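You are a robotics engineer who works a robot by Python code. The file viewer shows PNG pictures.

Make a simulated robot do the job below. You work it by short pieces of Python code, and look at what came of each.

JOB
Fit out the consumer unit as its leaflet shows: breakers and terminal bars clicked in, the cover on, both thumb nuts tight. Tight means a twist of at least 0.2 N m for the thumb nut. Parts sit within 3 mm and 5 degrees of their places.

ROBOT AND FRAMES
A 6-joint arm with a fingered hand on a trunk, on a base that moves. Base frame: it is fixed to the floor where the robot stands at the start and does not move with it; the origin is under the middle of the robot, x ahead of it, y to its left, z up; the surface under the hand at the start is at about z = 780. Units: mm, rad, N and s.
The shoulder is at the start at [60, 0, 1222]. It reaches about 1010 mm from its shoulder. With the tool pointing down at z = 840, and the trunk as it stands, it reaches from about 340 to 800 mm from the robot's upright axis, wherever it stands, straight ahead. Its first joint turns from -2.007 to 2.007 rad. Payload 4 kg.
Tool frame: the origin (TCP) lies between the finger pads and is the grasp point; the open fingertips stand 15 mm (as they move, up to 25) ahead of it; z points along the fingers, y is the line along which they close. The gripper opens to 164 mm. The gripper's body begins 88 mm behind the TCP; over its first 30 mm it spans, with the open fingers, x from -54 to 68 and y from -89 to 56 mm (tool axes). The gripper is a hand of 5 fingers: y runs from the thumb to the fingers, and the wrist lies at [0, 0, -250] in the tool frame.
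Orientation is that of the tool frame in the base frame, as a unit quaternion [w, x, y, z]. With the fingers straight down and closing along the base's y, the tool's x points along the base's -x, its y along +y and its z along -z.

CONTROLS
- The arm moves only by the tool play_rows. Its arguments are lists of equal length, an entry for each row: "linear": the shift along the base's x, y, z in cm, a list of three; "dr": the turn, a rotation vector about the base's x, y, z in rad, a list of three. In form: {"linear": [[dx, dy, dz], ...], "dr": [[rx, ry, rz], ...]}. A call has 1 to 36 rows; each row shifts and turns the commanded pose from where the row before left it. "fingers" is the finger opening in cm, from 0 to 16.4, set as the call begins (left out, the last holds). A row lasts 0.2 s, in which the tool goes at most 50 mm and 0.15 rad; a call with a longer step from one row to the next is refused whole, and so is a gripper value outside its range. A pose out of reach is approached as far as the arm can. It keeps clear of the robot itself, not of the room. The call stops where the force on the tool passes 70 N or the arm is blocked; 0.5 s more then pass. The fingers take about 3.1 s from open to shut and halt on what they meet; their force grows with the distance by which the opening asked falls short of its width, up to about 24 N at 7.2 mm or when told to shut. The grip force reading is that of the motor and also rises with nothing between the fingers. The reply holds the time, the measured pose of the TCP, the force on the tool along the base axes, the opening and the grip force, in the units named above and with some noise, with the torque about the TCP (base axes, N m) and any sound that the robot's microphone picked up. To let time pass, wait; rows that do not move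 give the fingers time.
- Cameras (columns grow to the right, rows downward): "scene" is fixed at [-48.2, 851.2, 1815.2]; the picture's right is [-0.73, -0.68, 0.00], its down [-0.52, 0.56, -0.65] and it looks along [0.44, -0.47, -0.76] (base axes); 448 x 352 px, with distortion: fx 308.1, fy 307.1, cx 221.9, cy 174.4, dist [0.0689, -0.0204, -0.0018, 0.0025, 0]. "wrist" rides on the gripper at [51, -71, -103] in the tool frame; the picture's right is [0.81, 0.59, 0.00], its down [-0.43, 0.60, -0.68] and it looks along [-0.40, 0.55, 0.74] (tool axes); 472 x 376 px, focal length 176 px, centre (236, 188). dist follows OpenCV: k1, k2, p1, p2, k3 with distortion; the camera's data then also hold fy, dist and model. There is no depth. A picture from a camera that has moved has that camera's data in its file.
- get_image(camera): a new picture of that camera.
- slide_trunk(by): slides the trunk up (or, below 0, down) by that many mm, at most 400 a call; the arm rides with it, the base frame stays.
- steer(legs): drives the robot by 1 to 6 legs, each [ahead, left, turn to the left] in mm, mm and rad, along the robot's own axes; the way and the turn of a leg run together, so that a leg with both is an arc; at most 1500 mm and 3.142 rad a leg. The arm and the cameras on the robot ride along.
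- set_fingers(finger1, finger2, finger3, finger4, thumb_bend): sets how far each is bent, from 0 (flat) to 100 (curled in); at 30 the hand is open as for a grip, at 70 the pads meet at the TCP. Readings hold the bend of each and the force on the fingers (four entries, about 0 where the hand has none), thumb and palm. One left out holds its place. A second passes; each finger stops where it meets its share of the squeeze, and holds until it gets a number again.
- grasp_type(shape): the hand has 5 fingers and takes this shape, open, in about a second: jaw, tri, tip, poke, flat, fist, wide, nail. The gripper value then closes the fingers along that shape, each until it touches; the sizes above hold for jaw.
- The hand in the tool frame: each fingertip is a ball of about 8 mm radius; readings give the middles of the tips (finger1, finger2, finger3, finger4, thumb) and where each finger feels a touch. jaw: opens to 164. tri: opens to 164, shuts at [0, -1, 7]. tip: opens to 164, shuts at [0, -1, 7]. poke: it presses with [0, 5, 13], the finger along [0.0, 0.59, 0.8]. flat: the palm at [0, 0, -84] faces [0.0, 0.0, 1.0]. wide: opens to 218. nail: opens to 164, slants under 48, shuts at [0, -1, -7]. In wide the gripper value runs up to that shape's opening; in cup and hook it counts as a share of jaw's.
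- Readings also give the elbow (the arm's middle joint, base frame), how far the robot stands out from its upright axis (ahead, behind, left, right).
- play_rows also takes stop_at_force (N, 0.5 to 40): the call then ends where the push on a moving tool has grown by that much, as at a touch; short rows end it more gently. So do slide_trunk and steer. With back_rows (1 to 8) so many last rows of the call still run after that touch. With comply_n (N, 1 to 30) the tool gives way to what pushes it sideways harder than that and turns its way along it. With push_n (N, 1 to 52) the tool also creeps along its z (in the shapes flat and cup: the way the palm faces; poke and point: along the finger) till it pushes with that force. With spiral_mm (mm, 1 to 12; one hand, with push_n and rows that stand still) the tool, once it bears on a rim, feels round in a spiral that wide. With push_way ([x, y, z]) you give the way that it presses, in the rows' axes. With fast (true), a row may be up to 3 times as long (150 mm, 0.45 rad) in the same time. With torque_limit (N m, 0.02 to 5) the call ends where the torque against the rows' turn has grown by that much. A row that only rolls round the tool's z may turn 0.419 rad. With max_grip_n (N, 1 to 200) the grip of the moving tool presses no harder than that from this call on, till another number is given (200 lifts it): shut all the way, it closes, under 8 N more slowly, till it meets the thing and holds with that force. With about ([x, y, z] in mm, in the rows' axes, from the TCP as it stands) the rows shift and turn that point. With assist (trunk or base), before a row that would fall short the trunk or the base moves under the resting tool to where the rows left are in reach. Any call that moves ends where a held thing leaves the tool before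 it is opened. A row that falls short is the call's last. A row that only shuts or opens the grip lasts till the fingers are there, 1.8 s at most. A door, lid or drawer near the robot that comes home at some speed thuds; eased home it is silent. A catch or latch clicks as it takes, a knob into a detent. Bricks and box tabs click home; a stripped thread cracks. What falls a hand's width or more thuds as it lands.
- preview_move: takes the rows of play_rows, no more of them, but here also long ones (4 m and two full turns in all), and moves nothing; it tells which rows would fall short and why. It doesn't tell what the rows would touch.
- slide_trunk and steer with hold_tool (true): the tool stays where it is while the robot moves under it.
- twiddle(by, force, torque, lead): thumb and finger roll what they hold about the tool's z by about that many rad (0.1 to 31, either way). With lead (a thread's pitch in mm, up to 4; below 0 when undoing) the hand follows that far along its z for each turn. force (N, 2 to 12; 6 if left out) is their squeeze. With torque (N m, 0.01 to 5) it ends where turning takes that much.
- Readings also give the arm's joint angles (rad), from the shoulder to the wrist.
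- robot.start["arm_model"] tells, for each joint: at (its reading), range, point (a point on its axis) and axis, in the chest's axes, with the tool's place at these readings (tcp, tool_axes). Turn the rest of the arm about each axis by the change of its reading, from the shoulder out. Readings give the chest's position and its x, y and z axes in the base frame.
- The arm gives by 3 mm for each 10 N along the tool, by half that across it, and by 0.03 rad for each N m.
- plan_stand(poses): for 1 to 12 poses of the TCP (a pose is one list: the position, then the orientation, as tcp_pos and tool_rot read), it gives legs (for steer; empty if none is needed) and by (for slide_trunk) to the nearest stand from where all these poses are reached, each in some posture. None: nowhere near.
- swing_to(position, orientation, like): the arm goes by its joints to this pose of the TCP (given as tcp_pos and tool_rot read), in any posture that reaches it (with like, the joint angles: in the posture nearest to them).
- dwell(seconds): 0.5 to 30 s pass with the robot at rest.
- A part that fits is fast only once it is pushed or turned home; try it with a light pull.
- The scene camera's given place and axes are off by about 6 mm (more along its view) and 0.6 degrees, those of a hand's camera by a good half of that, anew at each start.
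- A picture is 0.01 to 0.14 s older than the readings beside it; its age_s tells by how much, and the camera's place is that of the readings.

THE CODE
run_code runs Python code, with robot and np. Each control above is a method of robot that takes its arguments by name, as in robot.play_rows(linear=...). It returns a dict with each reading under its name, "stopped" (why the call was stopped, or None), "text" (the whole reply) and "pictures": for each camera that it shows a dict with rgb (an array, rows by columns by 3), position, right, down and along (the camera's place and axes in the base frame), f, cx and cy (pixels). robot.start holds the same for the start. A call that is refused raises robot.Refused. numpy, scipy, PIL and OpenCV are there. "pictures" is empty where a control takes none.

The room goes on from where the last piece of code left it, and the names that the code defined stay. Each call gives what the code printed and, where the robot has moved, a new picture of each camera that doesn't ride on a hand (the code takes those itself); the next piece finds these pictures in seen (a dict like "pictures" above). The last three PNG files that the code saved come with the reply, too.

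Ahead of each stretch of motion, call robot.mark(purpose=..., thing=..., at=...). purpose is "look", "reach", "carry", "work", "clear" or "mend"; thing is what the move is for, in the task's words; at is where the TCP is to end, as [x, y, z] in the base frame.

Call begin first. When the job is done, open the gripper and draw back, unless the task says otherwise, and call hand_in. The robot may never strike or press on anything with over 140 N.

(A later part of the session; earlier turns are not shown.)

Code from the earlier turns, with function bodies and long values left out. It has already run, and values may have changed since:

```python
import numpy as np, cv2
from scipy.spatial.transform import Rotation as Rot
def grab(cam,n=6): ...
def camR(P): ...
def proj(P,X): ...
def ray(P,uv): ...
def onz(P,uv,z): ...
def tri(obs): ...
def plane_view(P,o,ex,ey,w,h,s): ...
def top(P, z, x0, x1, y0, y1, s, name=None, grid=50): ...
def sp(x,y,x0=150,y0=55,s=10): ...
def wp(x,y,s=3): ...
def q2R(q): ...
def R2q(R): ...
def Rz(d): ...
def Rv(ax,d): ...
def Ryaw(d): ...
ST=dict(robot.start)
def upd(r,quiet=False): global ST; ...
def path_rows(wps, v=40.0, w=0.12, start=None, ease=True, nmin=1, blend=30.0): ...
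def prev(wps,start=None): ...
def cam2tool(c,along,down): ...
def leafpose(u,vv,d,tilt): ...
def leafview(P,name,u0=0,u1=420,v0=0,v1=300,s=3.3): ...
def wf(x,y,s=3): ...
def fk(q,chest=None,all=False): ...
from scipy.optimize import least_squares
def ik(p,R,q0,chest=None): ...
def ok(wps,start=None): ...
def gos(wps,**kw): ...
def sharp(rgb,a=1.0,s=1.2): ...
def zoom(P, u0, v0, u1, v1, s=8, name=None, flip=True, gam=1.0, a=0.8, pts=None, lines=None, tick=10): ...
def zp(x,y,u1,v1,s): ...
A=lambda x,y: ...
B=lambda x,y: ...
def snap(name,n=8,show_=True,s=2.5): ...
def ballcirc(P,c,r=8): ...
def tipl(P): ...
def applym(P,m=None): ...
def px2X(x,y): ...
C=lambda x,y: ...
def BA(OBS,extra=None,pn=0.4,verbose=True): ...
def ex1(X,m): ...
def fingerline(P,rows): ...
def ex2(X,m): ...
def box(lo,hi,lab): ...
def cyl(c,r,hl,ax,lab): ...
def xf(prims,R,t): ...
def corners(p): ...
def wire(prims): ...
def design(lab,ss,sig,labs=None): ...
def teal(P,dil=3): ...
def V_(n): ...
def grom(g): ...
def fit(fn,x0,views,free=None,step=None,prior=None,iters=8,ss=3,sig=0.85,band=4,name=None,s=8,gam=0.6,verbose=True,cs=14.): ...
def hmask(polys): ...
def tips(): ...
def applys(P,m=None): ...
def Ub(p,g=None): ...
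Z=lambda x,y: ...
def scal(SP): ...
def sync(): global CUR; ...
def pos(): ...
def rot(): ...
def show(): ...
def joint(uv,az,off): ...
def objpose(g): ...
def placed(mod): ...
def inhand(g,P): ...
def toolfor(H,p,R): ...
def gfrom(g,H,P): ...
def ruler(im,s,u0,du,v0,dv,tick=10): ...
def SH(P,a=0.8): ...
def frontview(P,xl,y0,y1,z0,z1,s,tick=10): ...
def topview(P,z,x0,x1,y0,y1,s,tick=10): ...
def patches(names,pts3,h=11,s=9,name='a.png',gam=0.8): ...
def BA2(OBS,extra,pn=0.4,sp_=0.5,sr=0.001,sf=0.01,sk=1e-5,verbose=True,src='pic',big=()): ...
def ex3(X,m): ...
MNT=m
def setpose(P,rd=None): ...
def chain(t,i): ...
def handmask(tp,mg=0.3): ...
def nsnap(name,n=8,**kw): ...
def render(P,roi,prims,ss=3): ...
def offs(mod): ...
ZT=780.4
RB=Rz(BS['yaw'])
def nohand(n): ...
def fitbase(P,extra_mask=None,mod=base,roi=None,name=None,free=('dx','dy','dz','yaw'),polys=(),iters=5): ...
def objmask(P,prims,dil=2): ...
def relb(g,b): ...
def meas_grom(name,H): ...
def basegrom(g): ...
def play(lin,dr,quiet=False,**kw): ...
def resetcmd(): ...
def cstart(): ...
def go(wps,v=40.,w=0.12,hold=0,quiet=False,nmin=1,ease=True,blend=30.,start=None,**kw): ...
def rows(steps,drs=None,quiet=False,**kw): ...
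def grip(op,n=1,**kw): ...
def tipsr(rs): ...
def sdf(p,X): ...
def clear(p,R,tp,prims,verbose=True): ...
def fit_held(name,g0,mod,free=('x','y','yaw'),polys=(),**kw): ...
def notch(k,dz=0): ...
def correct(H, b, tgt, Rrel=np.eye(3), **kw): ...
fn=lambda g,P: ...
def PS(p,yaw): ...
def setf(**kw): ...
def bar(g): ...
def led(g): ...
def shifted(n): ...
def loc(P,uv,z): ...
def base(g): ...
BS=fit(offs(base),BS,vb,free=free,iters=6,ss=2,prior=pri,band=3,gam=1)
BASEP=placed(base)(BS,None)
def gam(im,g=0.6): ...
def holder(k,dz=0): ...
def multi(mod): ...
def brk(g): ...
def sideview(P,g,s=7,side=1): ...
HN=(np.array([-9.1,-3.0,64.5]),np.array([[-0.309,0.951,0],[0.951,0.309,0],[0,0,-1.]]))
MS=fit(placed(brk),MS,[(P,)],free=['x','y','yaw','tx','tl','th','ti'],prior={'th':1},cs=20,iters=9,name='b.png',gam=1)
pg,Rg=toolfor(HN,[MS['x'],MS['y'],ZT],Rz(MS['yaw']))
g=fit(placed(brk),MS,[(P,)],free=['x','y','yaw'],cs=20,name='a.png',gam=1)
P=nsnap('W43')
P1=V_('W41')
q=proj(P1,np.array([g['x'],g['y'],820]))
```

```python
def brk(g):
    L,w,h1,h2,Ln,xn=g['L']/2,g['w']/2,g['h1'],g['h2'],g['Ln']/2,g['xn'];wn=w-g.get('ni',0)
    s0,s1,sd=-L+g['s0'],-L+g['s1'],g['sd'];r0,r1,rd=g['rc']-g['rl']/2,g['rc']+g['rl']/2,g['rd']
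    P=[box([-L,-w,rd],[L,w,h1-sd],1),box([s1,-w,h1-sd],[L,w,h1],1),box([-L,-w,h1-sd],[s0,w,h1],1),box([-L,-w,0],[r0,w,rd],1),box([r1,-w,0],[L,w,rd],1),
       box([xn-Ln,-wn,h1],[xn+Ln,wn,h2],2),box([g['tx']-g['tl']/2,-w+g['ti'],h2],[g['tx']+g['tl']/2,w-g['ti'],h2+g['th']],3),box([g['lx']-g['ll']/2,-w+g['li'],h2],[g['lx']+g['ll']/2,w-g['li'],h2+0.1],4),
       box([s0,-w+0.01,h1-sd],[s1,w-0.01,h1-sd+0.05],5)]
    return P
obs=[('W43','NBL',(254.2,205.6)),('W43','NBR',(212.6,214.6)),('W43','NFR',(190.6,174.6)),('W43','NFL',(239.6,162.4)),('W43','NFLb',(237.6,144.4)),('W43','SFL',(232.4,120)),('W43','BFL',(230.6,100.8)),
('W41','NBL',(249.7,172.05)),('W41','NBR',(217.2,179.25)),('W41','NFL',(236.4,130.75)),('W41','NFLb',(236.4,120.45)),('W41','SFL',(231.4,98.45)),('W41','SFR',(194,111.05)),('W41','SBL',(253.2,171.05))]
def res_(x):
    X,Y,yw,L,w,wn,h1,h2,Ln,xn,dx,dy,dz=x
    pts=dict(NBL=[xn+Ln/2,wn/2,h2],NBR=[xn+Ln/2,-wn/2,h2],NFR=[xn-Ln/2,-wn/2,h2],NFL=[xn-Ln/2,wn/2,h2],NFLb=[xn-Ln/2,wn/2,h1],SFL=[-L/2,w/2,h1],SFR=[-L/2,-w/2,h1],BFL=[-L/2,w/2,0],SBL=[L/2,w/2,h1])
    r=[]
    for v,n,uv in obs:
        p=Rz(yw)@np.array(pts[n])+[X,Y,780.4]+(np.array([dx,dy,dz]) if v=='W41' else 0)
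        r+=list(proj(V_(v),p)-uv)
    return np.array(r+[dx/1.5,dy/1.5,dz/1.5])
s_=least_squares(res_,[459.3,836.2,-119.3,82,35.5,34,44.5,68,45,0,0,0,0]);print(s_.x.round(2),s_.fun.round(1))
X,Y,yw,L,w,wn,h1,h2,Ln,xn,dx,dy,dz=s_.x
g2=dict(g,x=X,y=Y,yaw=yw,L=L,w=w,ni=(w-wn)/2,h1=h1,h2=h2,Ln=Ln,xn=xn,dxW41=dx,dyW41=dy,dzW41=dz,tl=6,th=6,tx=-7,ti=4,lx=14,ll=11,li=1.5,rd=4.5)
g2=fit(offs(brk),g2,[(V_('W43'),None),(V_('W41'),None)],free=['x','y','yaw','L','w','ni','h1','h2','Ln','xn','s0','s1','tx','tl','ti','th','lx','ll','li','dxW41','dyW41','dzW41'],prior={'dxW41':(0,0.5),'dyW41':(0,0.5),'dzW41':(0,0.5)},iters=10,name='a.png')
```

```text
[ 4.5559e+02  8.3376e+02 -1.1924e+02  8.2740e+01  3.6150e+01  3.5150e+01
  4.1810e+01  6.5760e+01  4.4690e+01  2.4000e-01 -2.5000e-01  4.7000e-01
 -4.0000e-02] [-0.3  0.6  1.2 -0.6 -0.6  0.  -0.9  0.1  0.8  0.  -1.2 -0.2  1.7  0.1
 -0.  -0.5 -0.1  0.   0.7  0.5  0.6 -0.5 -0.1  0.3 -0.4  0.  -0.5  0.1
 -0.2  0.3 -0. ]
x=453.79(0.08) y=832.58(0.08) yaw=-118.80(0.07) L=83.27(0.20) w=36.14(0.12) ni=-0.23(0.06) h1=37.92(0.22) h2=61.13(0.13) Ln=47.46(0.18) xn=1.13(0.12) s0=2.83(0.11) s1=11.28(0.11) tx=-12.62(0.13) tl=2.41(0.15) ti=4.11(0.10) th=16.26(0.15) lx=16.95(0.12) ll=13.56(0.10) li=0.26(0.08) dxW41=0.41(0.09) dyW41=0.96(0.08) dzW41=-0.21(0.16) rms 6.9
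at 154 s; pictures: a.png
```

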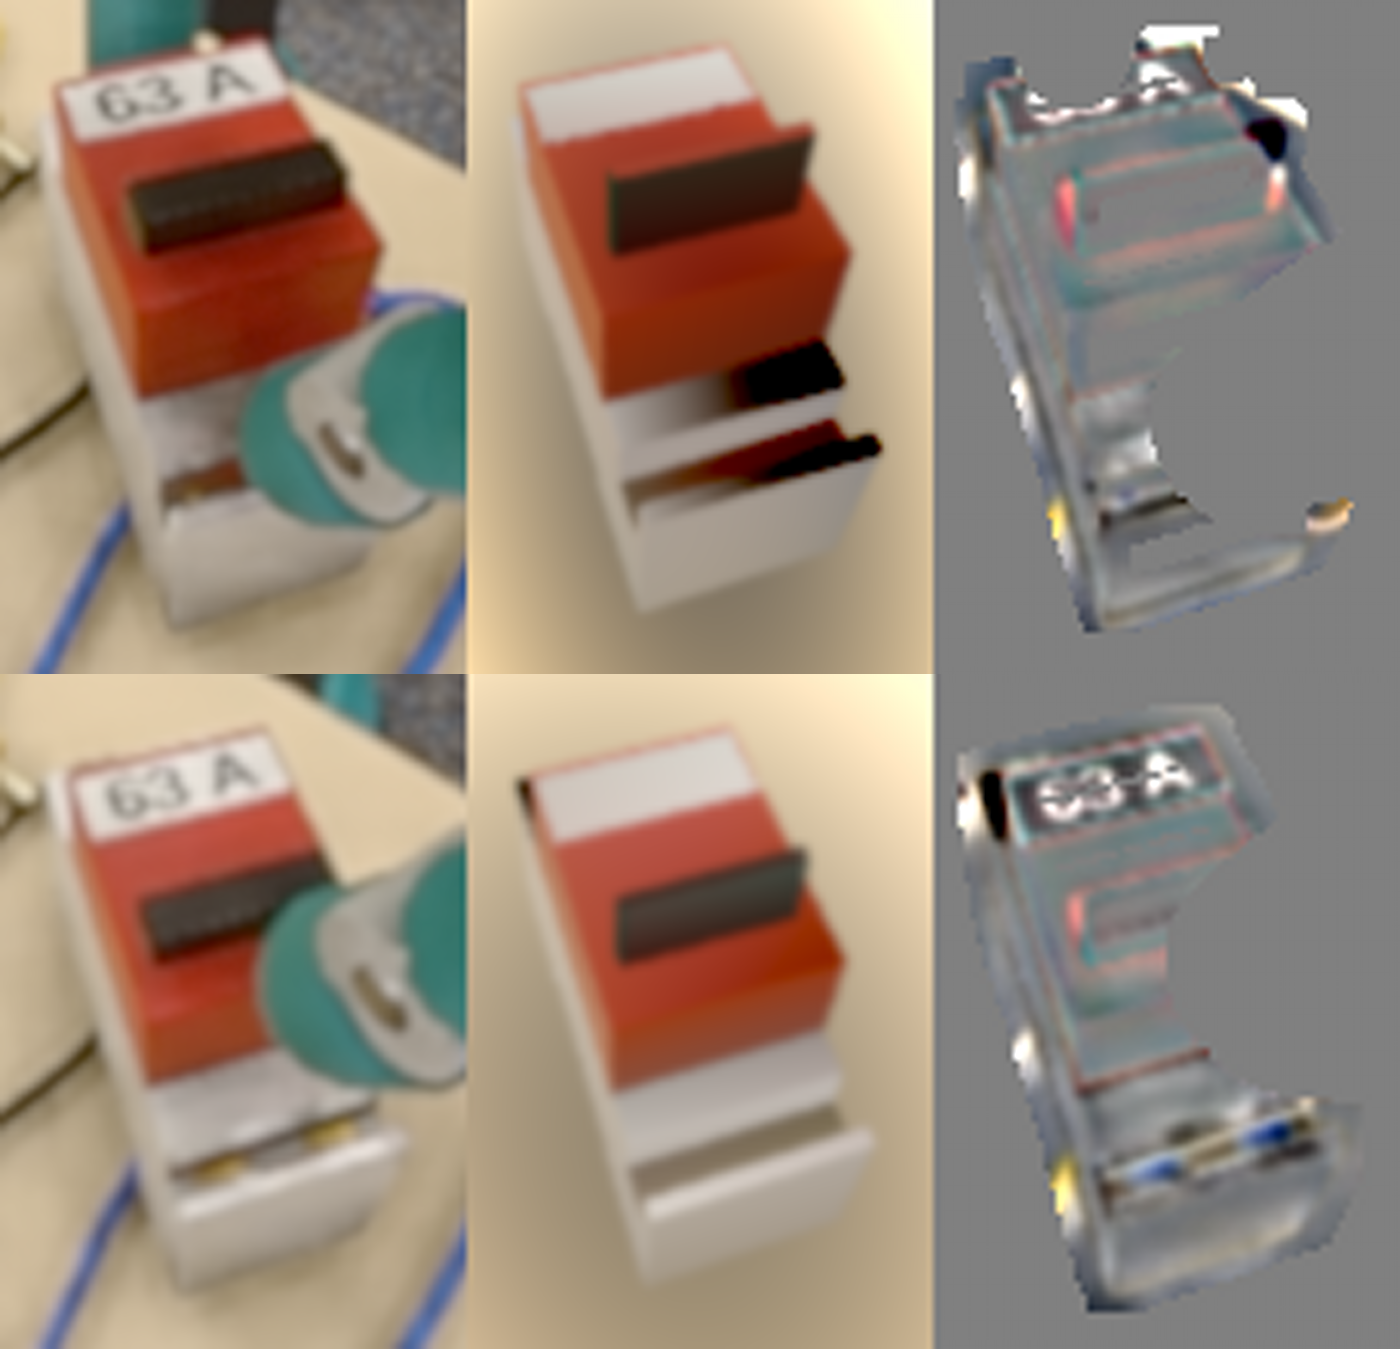

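```python
g3=dict(g,x=455.6,y=833.8,z=778.4,yaw=-119.2,L=82,w=35.8,ni=0.2,h1=44.3,h2=68,Ln=45,xn=0,tl=6,th=7,tx=-8.5,ti=4,lx=15,ll=12,li=0.8,rd=4.5,s0=3,s1=8.5)
g3=fit(offs(brk),g3,[(V_('W43'),None),(V_('W41'),None)],free=['x','y','z','yaw','s0','s1','tx','tl','ti','th','lx','ll','li','dxW41','dyW41','dzW41'] if g3.update(dxW41=0,dyW41=0,dzW41=0) is None else 0,prior={'dxW41':(0,0.5),'dyW41':(0,0.5),'dzW41':(0,0.5),'th':(7,0.1)},iters=6,name='a.png')
zoom(V_('W43'),175,90,275,225,s=8,name='b.png',lines=wire(placed(brk)(g3,P)),gam=0.7)
print(inhand(g3,V_('W43')))
```

```text
x=454.99(0.06) y=832.94(0.06) z=776.27(0.09) yaw=-118.33(0.07) s0=3.07(0.10) s1=10.52(0.08) tx=-11.21(0.08) tl=8.21(0.12) ti=3.01(0.07) th=7.13(0.09) lx=15.09(0.07) ll=13.12(0.09) li=0.64(0.05) dxW41=-0.14(0.09) dyW41=0.85(0.07) dzW41=0.06(0.15) rms 6.8
(array([-13.26495522,   1.62143087,  67.95264352]), array([[-0.31416354,  0.94936626, -0.00222886],
       [ 0.94936605,  0.314156  , -0.00318101],
       [-0.00231973, -0.00311536, -0.99999246]]))
at 154 s; pictures: a.png, b.png
```

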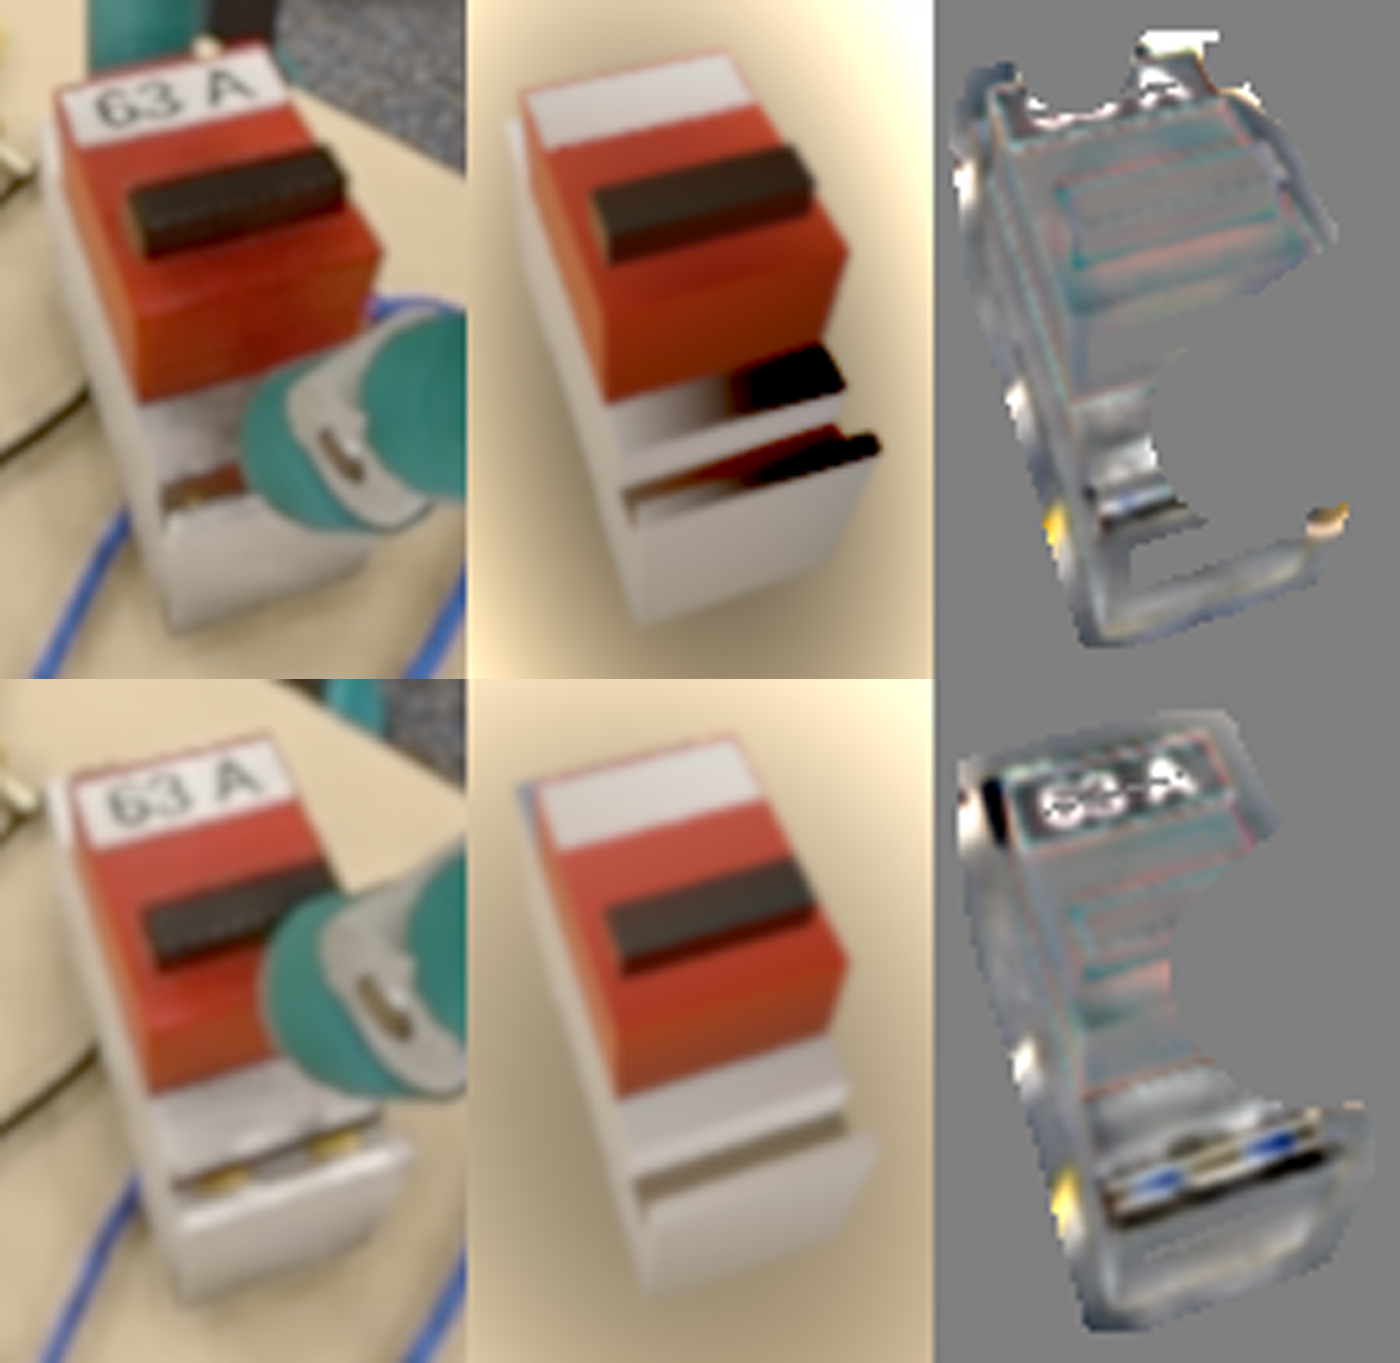

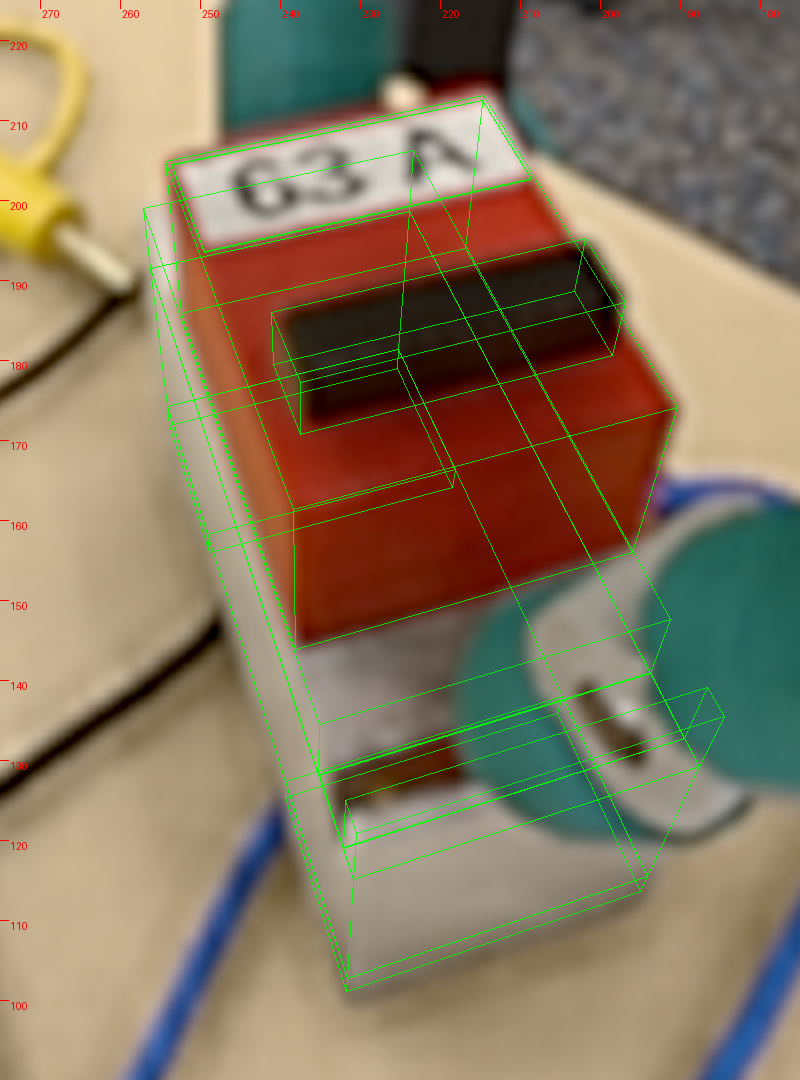

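```python
robot.mark(purpose='reach',thing='main switch',at=[468,832,844])
setf(finger3=85,thumb_bend=85)
print(ST['text'])
P=nsnap('W44',show_=False)
g4=fit(placed(brk),g3,[(P,None)],free=['x','y','z','yaw','rx','ry'],prior={'rx':(0,0.3),'ry':(0,0.3)},iters=6,name='a.png')
H=inhand(g4,P);print(H)
for t in (ST['fingertips'][2],ST['fingertips'][4]): print(H[1].T@(np.array(t)-H[0]))
```

```text
t 155.7 pos [468.1 832.7 845.8] rd [468.0, 833.5, 845.2] yaw 169.9 z [ 0.001  0.006 -1.   ] F [0.8, 0.8, 1.7] M [0.11, -0.02, 0.01] open 98.0 grip 7.0  
   > mean force: [-0.33, 0.35, 0.04]
   > touch: [-, -, [-17.3, 23.9, 6.6], -, [-2.6, -18.8, 9.7]]
tips [[111.2, -35.8, -9.8], [69.3, 95.7, -11.9], [-19.0, 29.1, 6.9], [-110.8, -36.2, -9.7], [-0.1, -23.8, 9.8]] bend [6.0, 0.0, 57.0, 9.0, 65.0] ff [0.0, 0.0, 6.5, 0.0, 7.7, 0.0]
time_s: 155.7
tcp_pos: [468.0, 833.5, 845.2]
tool_rot: [-0.004, 0.996, -0.088, -0.001]
wrist_force: [0.8, 0.8, 1.7]
mean force: [-0.33, 0.35, 0.04]
moment: [0.11, -0.02, 0.01]
opening: 98.0
grip_force: 7.0
shape: fingers
bend: [6.0, 0.0, 57.0, 9.0, 65.0]
finger forces: [0.0, 0.0, 6.5, 0.0, 7.7, 0.0]
fingertips: [[111.2, -35.8, -9.8], [69.3, 95.7, -11.9], [-19.0, 29.1, 6.9], [-110.8, -36.2, -9.7], [-0.1, -23.8, 9.8]]
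touch: [-, -, [-17.3, 23.9, 6.6], -, [-2.6, -18.8, 9.7]]
joint angles: [-0.96, 0.993, 0.0, 1.45, 0.007, 0.689, 2.702]
elbow: [298.7, 588.7, 1382.0]
trunk travel left (down, up): [-750.0, 240.0]
robot x, y, heading: [58.2, 329.7, -0.001]
stands out: [536.0, 323.0, 587.0, 308.0]
chest position: [60.0, 333.9, 1220.9]
chest axes: [[1.0, -0.0001, -0.001], [0.0001, 1.0, -0.0029], [0.001, 0.0029, 1.0]]
x=454.73(0.08) y=830.30(0.09) z=776.27(0.10) yaw=-117.77(0.10) rx=0.21(0.09) ry=-0.03(0.10) rms 6.8
(array([-12.69397867,   5.16217881,  69.54052183]), array([[-0.30397186,  0.95267355, -0.00377049],
       [ 0.95265909,  0.30393563, -0.00798693],
       [-0.00646295, -0.00601979, -0.999961  ]]))
[25.12627821  1.64506019 62.47066579]
[-31.03319826   3.55493781  59.92202494]
at 156 s; pictures: scene, a.png
```

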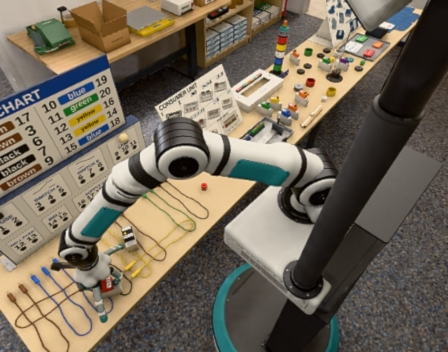

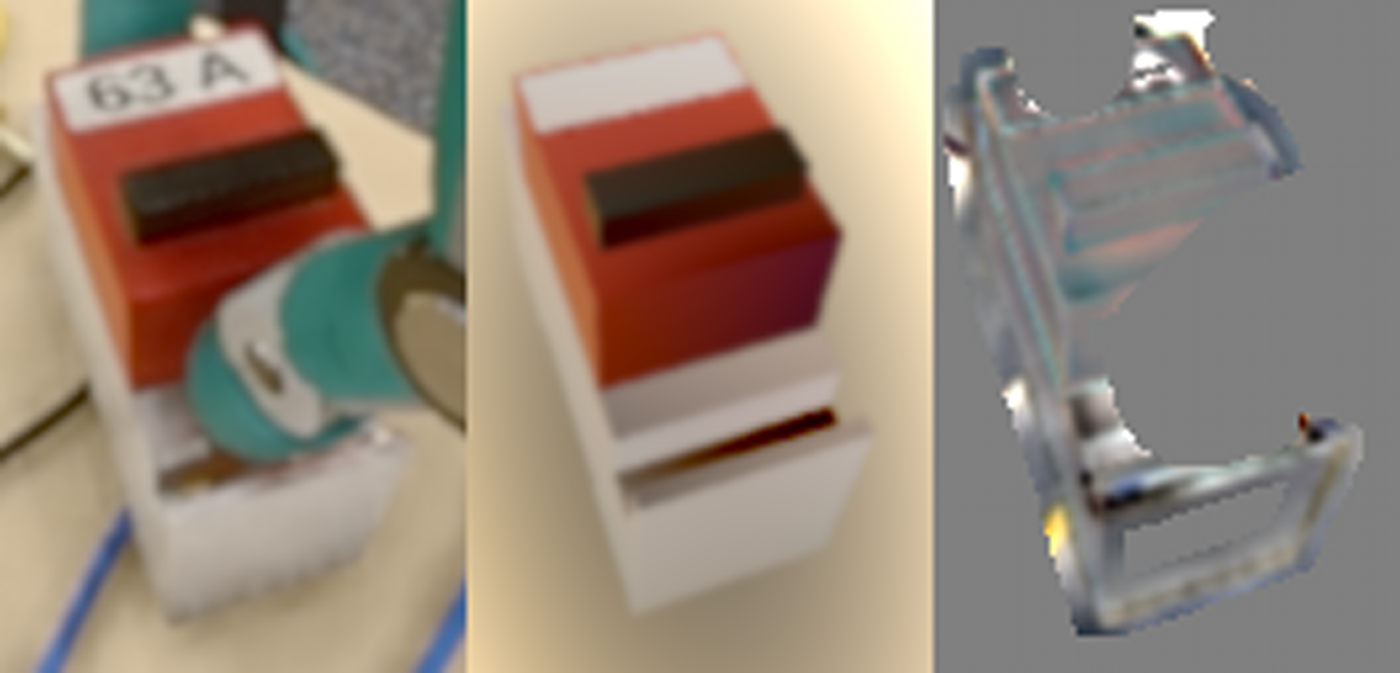

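```python
print(MNT)
r=robot.get_image(camera='wrist');print(r['text'])
print(P['tips'])
```

```text
[-3.65074471e+00  2.06943881e+00  5.22734459e+00  2.60787135e-03
  1.79580108e-03  1.28052736e-03]
taken
[[ 1.112e+02 -3.580e+01 -9.800e+00]
 [ 6.930e+01  9.570e+01 -1.190e+01]
 [-1.900e+01  2.910e+01  6.900e+00]
 [-1.108e+02 -3.620e+01 -9.700e+00]
 [-1.000e-01 -2.380e+01  9.800e+00]]
at 156 s; pictures: none, as the robot has not moved
```

```python
robot.mark(purpose='carry',thing='main switch',at=[545,25,875])
go([(np.array([468.4,832,885]),None)],v=14,hold=1)
tips();print(ST['touch'])
P=nsnap('W45',show_=False)
g5=gfrom(g4,H,P)
g5=fit(placed(brk),g5,[(P,None)],free=['x','y','z','yaw','rx','ry'],prior={'rx':(0,1),'ry':(0,1)},iters=6,name='a.png')
H=inhand(g5,P);print(H)
for t in (ST['fingertips'][2],ST['fingertips'][4]): print(H[1].T@(np.array(t)-H[0]))
```

```text
t 157.0 pos [468.8 832.  883.8] rd [469.1, 831.7, 883.5] yaw 169.9 z [-0.001  0.003 -1.   ] F [-0.7, -0.7, -2.1] M [0.0, 0.0, -0.03] open 98.0 grip 6.3  
   > touch: [-, -, [-17.6, 23.9, 7.4], -, [-1.9, -17.9, 10.1]]
tips [[111.2, -35.8, -9.8], [69.3, 95.7, -11.9], [-19.0, 29.1, 6.9], [-110.8, -36.2, -9.7], [-0.1, -23.8, 9.8]] bend [6.0, 0.0, 57.0, 9.0, 65.0] ff [0.0, 0.0, 6.4, 0.0, 6.3, 0.0]
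[None, None, [-17.6, 23.9, 7.4], None, [-1.9, -17.9, 10.1]]
x=455.69(0.09) y=828.15(0.10) z=814.78(0.12) yaw=-118.39(0.10) rx=1.03(0.10) ry=-1.42(0.11) rms 6.7
(array([-12.09553385,   6.28739215,  69.06270649]), array([[-0.3137915 ,  0.94942908, -0.01092298],
       [ 0.94911344,  0.31332088, -0.03183885],
       [-0.02680633, -0.02035791, -0.99943333]]))
[25.48466971  1.85786828 61.47657068]
[-30.7318288    3.16836544  60.05604498]
at 157 s; pictures: scene, a.png
```

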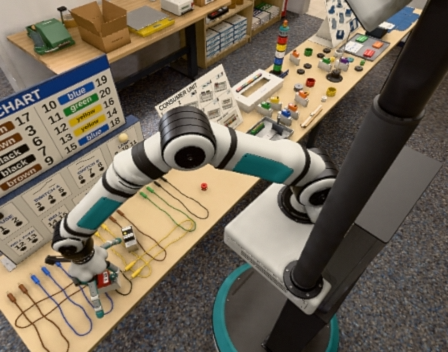

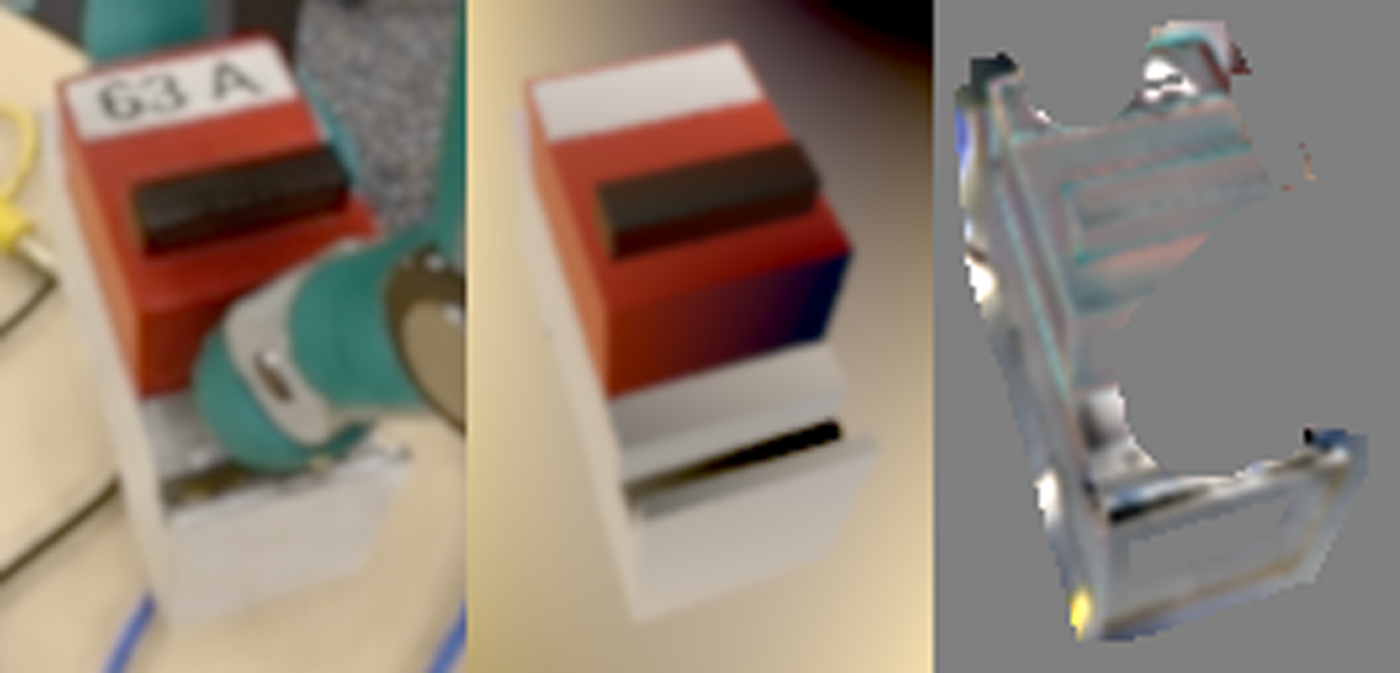

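```python
KEYS=['L','w','h1','h2','Ln','xn','s0','s1','sd','tx','tl','ti','th','lx','ll','li','ni']
gs=dict(g3,**{k:g3[k]*0.972 for k in KEYS})
Pa=V_('W43');c=Pa['position'];pp=c+(np.array([g3['x'],g3['y'],g3['z']])-c)*0.972;gs.update(x=pp[0],y=pp[1],z=pp[2]);print(pp)
gs.update(L=80,w=35,Ln=44,h1=43,h2=66,ni=0.2,s1=9)
gs=fit(offs(brk),gs,[(V_('W43'),None),(V_('W41'),None)],free=['x','y','z','yaw','tx','tl','ti','lx','ll','li','dxW41','dyW41','dzW41','h1','L'],prior={'dxW41':(0,0.5),'dyW41':(0,0.5),'dzW41':(0,0.5),'L':(80,0.2),'h1':(43,0.2)},iters=5)
for n in('W44','W45'):
    Pn=V_(n);h=gfrom(gs,(np.array([-11,3.,65]),H[1]),Pn)
    h=fit(placed(brk),h,[(Pn,None)],free=['x','y','z','yaw','rx','ry'],prior={'rx':(0,1),'ry':(0,1)},iters=6,name='a.png')
    Hn=inhand(h,Pn);print(Hn[0].round(2),[(Hn[1].T@(np.array(t)-Hn[0])).round(1) for t in (ST['fingertips'][2],ST['fingertips'][4])])
H=Hn;g5=h
print({k:round(float(gs[k]),2) for k in KEYS})
pt,Rt=toolfor(H,Ub([-8.6,90.3,12]),RB);print(pt,Rot.from_matrix(Rt@Ryaw(-68.5).T).as_rotvec()*57.3)
clear(pt,Rt,np.array(ST['fingertips']),BASEP)
print(ok([(np.array([468.4,800,960]),None),(pt+[0,0,110],Rt),(pt+[0,0,60],Rt)]))
```

```text
[457.02517878 834.56864517 780.91007117]
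x=456.73(0.06) y=834.35(0.06) z=780.65(0.10) yaw=-118.34(0.07) tx=-11.09(0.08) tl=8.08(0.11) ti=2.99(0.06) lx=14.64(0.07) ll=12.74(0.08) li=0.62(0.05) dxW41=-0.62(0.09) dyW41=0.33(0.07) dzW41=0.29(0.16) h1=42.33(0.11) L=79.01(0.10) rms 6.9
x=456.28(0.09) y=831.28(0.08) z=780.91(0.10) yaw=-117.69(0.09) rx=0.26(0.10) ry=-0.58(0.11) rms 6.8
[-11.35   3.9   64.91] [array([27.3,  0.7, 57.6]), array([-28.9,   2.7,  55.6])]
x=458.55(0.09) y=831.00(0.10) z=820.29(0.09) yaw=-118.48(0.09) rx=1.21(0.11) ry=-0.73(0.11) rms 6.7
[-9.79  2.97 63.56] [array([28.5,  0.8, 56.2]), array([-27.7,   2. ,  54.1])]
{'L': 79.01, 'w': 35.0, 'h1': 42.33, 'h2': 66.0, 'Ln': 44.0, 'xn': 0.0, 's0': 2.99, 's1': 9.0, 'sd': 10.55, 'tx': -11.09, 'tl': 8.08, 'ti': 2.99, 'th': 6.93, 'lx': 14.64, 'll': 12.74, 'li': 0.62, 'ni': 0.2}
[525.24867039  41.66501642 855.65025307] [-1.40030257  0.76958606  0.35153309]
f1 58.7(lab3 link0) | f2 44.8(lab13 link1) | f3 16.2(lab7 link0) | f4 63.5(lab29 link0) | th 11.9(lab7 link0)
True
at 157 s; pictures: scene, a.png
```

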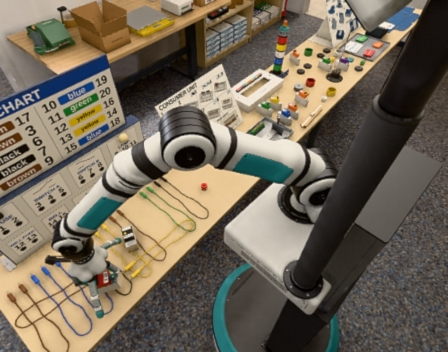

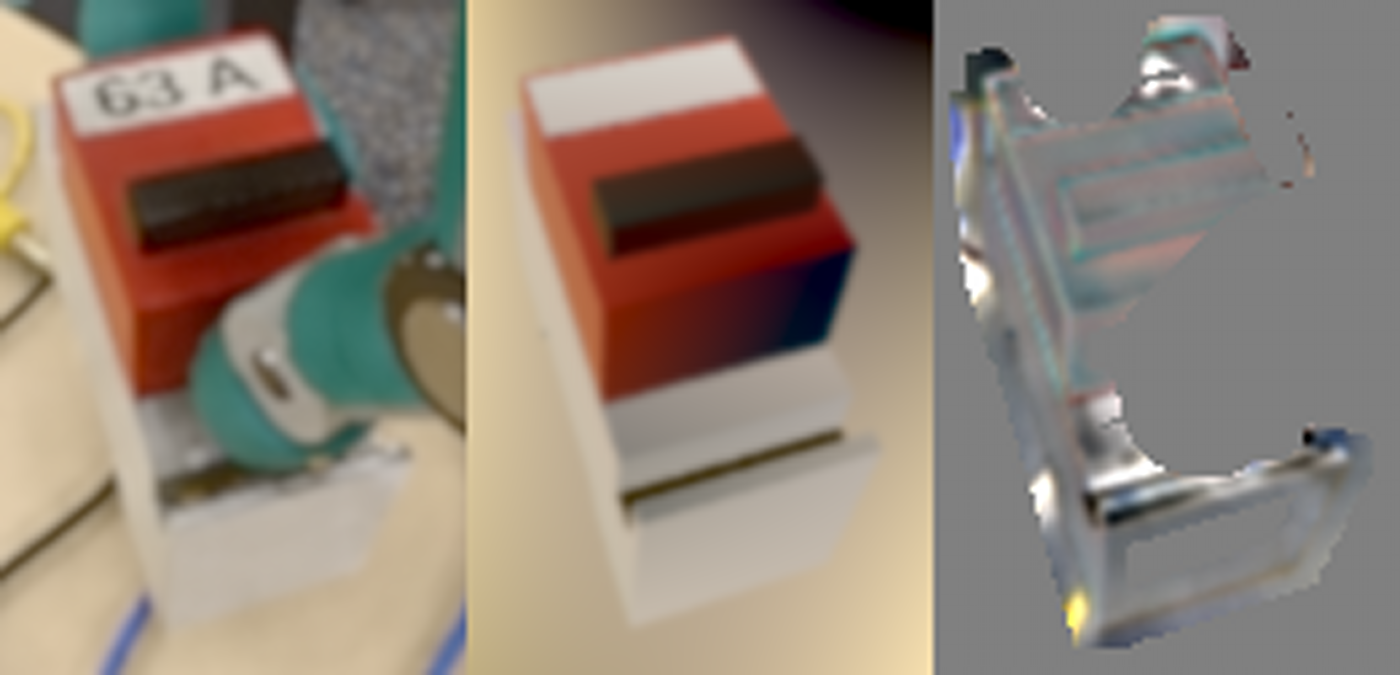

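```python
D2=dict(gs,L=79.5,h1=42.6);
for k in list(D2):
    if k[:2] in('dx','dy','dz'): D2.pop(k)
H=(np.array([-10.6,3.4,64.3]),V_('W44')['Rt'].T@Rz(-118.1))
pt,Rt=toolfor(H,Ub([-8.6,89,12])+[0.7,0,0],RB);print(pt)
wps=[(np.array([470,800,955.]),Ryaw(-182)),(np.array([505,400,965.]),Ryaw(-120)),(pt+[0,0,103],Rt),(pt+[0,0,50],Rt)]
gos(wps,v=42,hold=1,blend=22);tips()
P=nsnap('W46')
```

```text
[524.89873461  39.62013027 856.53651975]
t 162.9 pos [524.1  39.1 907.3] rd [524.2, 39.0, 907.7] yaw -68.5 z [-0.004 -0.005 -1.   ] F [1.1, 0.7, -2.3] M [0.01, 0.03, -0.02] open 98.4 grip 6.2  
   > touch: [-, -, [-16.6, 23.8, 6.9], -, [-1.7, -18.2, 9.9]]
tips [[111.2, -35.8, -9.8], [69.3, 95.7, -11.9], [-19.0, 29.1, 6.9], [-110.8, -36.2, -9.7], [-0.1, -23.8, 9.8]] bend [6.0, 0.0, 57.0, 9.0, 65.0] ff [0.1, 0.0, 6.3, 0.1, 6.2, 0.1]
at 163 s; pictures: scene, w.png
```

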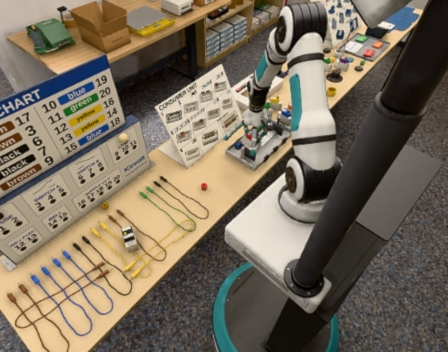

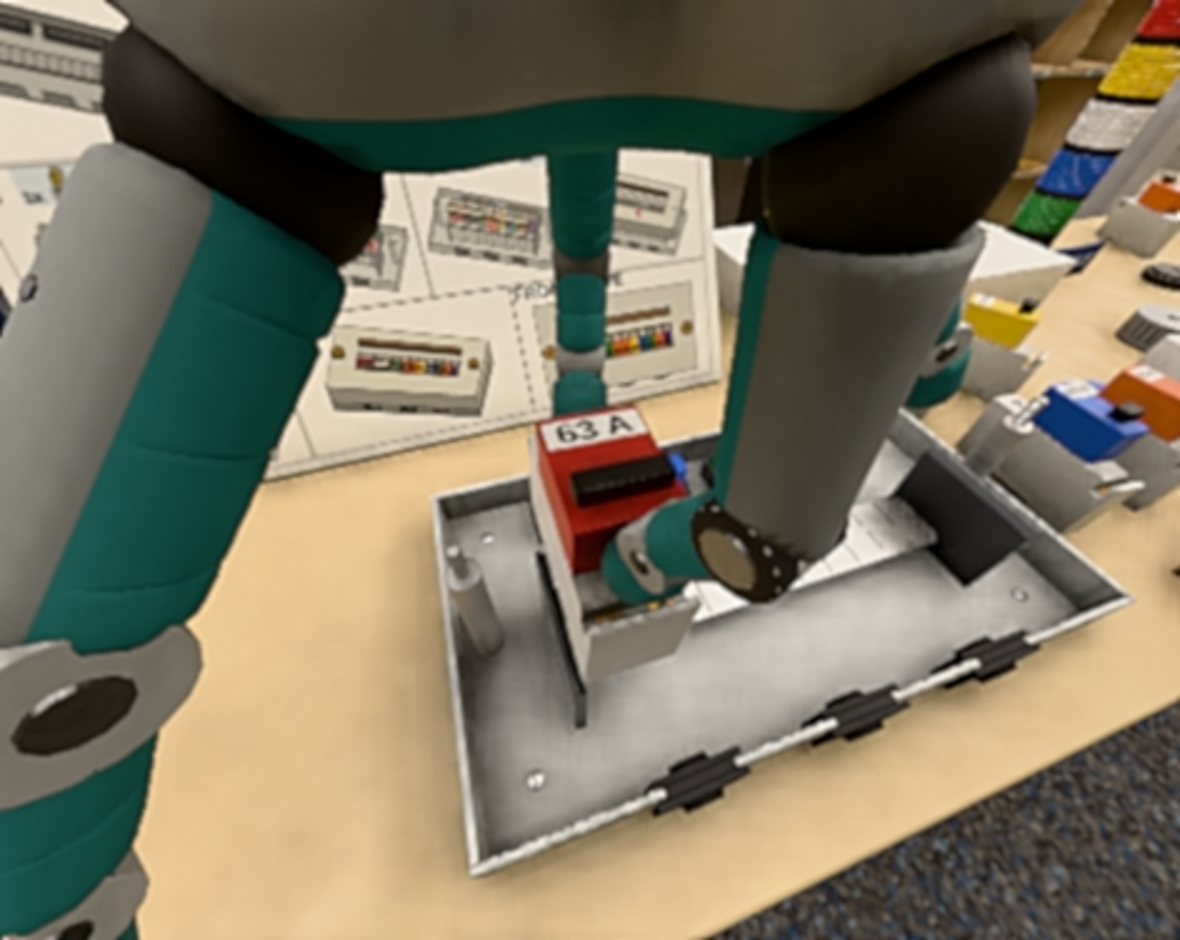

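```python
def heldfit(P,D,H,name=None,pr=0.7,polys=(),iters=5):
    h=gfrom(D,H,P)
    h=fit(placed(brk),h,[(P,None,polys)],free=['x','y','z','yaw','rx','ry'],prior={'rx':pr,'ry':pr,'z':0.15},iters=iters,name=name)
    Hn=inhand(h,P);print('inhand',Hn[0].round(2),'tips in brk',[(Hn[1].T@(np.array(t)-Hn[0])).round(1) for t in (P['tips'][2],P['tips'][4])])
    return h,Hn
h,Hn=heldfit(P,D2,H,'a.png')
mk=objmask(P,placed(brk)(h,P),2)
BS['grom']=1
b=fitbase(P,mk,roi=(15,20,305,240),name='b.png',polys=[[(0,140),(110,140),(110,260),(0,260)]])
relb(h,b);relb(gfrom(D2,H,P),b)
zoom(P,190,70,310,225,s=7,name='c.png',lines=wire(placed(brk)(h,P))+wire(placed(base)(b,P)),gam=0.8)
```

```text
x=530.06(0.08) y=32.74(0.05) z=843.00(0.08) yaw=3.20(0.06) rx=2.60(0.07) ry=-0.45(0.09) rms 7.9
inhand [-7.94  3.55 64.27] tips in brk [array([28.5,  0.4, 57.1]), array([-27.7,   1.6,  54.8])]
dx=-0.24(0.02) dy=-0.24(0.03) dz=0.17(0.04) yaw=3.43(0.01) rms 9.1
in base frame [-9.13 91.18 62.61] rx ry yaw [ 2.6  -0.45 -0.23]
in base frame [-8.44 88.61 62.59] rx ry yaw [-0.12 -0.07  0.07]
at 163 s; pictures: a.png, b.png, c.png
```

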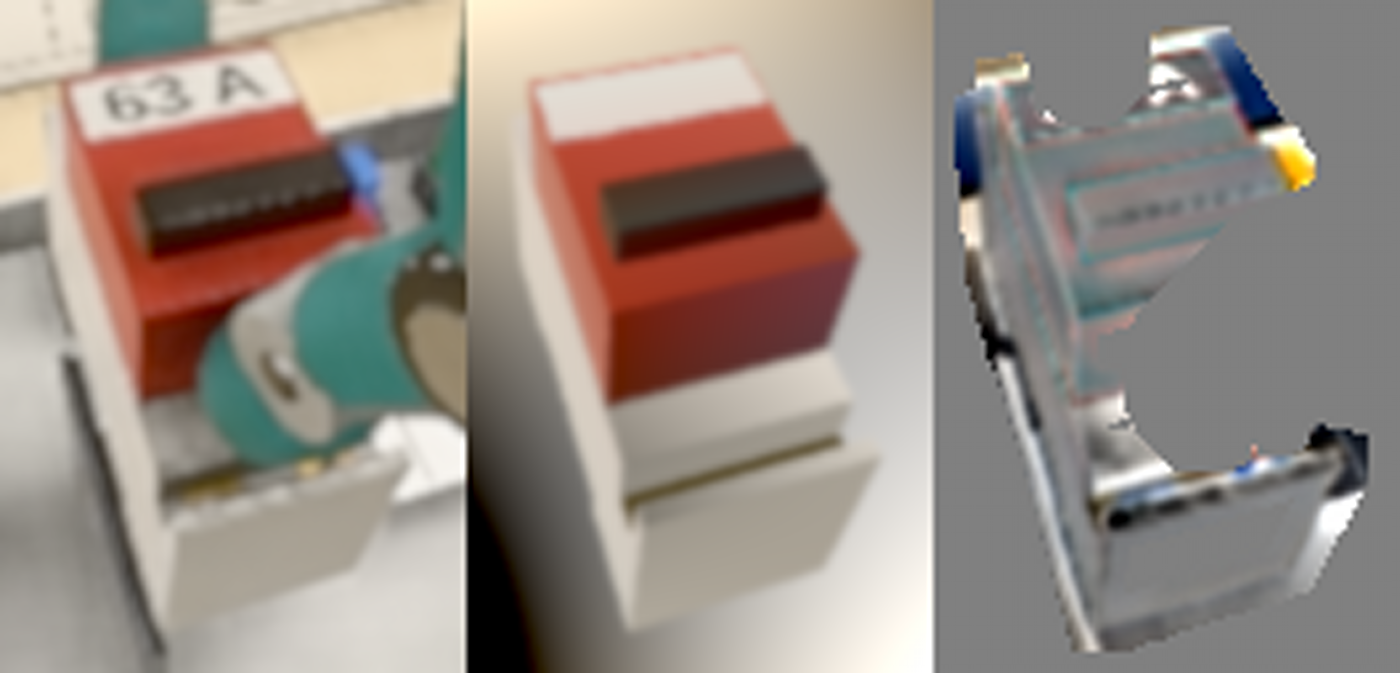

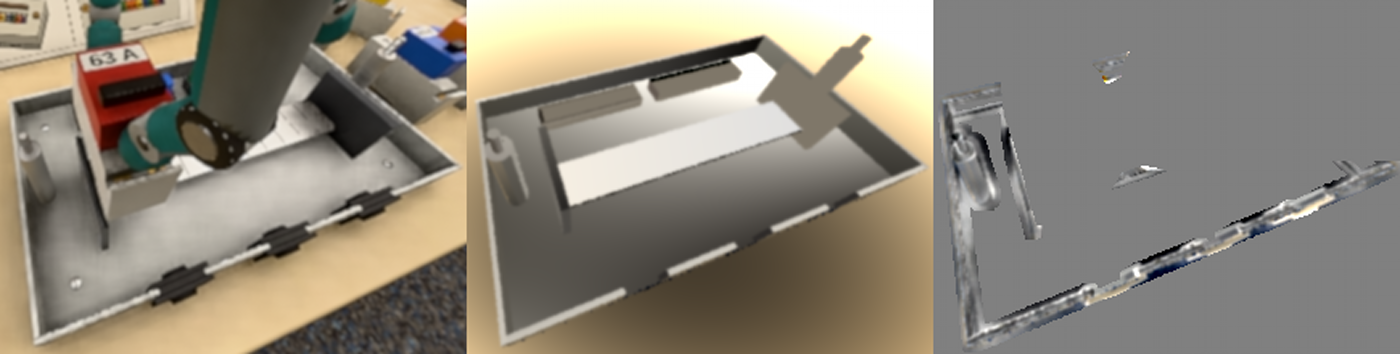

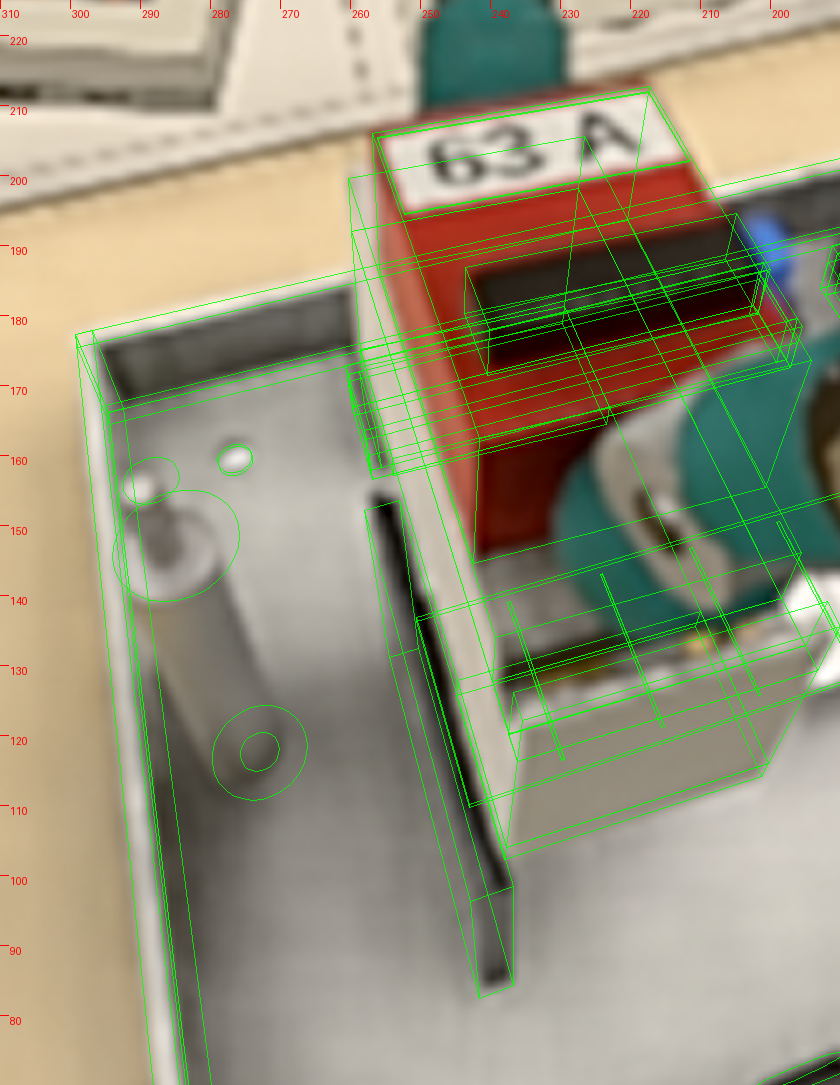

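```python
def L2B(v,b=None): return RB@np.array(v,float)
steps=[L2B([0.5,-1.9,-2])]+[L2B([0,0,-5])]*5+[L2B([0,1.1,-4.5])]*3
r=rows(steps,stop_at_force=4)
P=nsnap('W47',show_=False)
h,Hn=heldfit(P,D2,Hn,'a.png',pr=1.5)
mk=objmask(P,placed(brk)(h,P),2)
b=fitbase(P,mk,roi=(15,20,345,260),polys=[[(0,150),(110,150),(110,260),(0,260)]])
relb(h,b)
zoom(P,170,70,310,225,s=7,name='c.png',lines=wire(placed(brk)(h,P))+wire([q for q in placed(base)(b,P) if q['lab'] in(6,7,8)]),gam=0.8)
zoom(P,170,70,310,225,s=7,name='b.png',gam=0.8)
```

```text
t 165.2 pos [524.5  40.6 865.8] rd [524.5, 41.3, 865.2] yaw -68.5 z [-0.006 -0.004 -1.   ] F [-0.8, 0.1, -2.0] M [0.03, 0.02, 0.01] open 98.4 grip 6.0  
   > touch: [-, -, [-17.3, 24.2, 6.8], -, [-2.8, -18.0, 9.8]]
x=530.88(0.09) y=33.21(0.07) z=801.58(0.09) yaw=4.05(0.08) rx=0.98(0.09) ry=-0.82(0.09) rms 8.3
inhand [-9.12  3.66 64.2 ] tips in brk [array([28.4, -0.6, 56.8]), array([-27.8,   1.5,  55. ])]
dx=-0.00(0.02) dy=-0.03(0.02) dz=0.02(0.03) yaw=3.48(0.01) rms 8.9
in base frame [-8.45 91.41 21.34] rx ry yaw [ 0.98 -0.82  0.56]
at 165 s; pictures: scene, a.png, c.png, b.png
```

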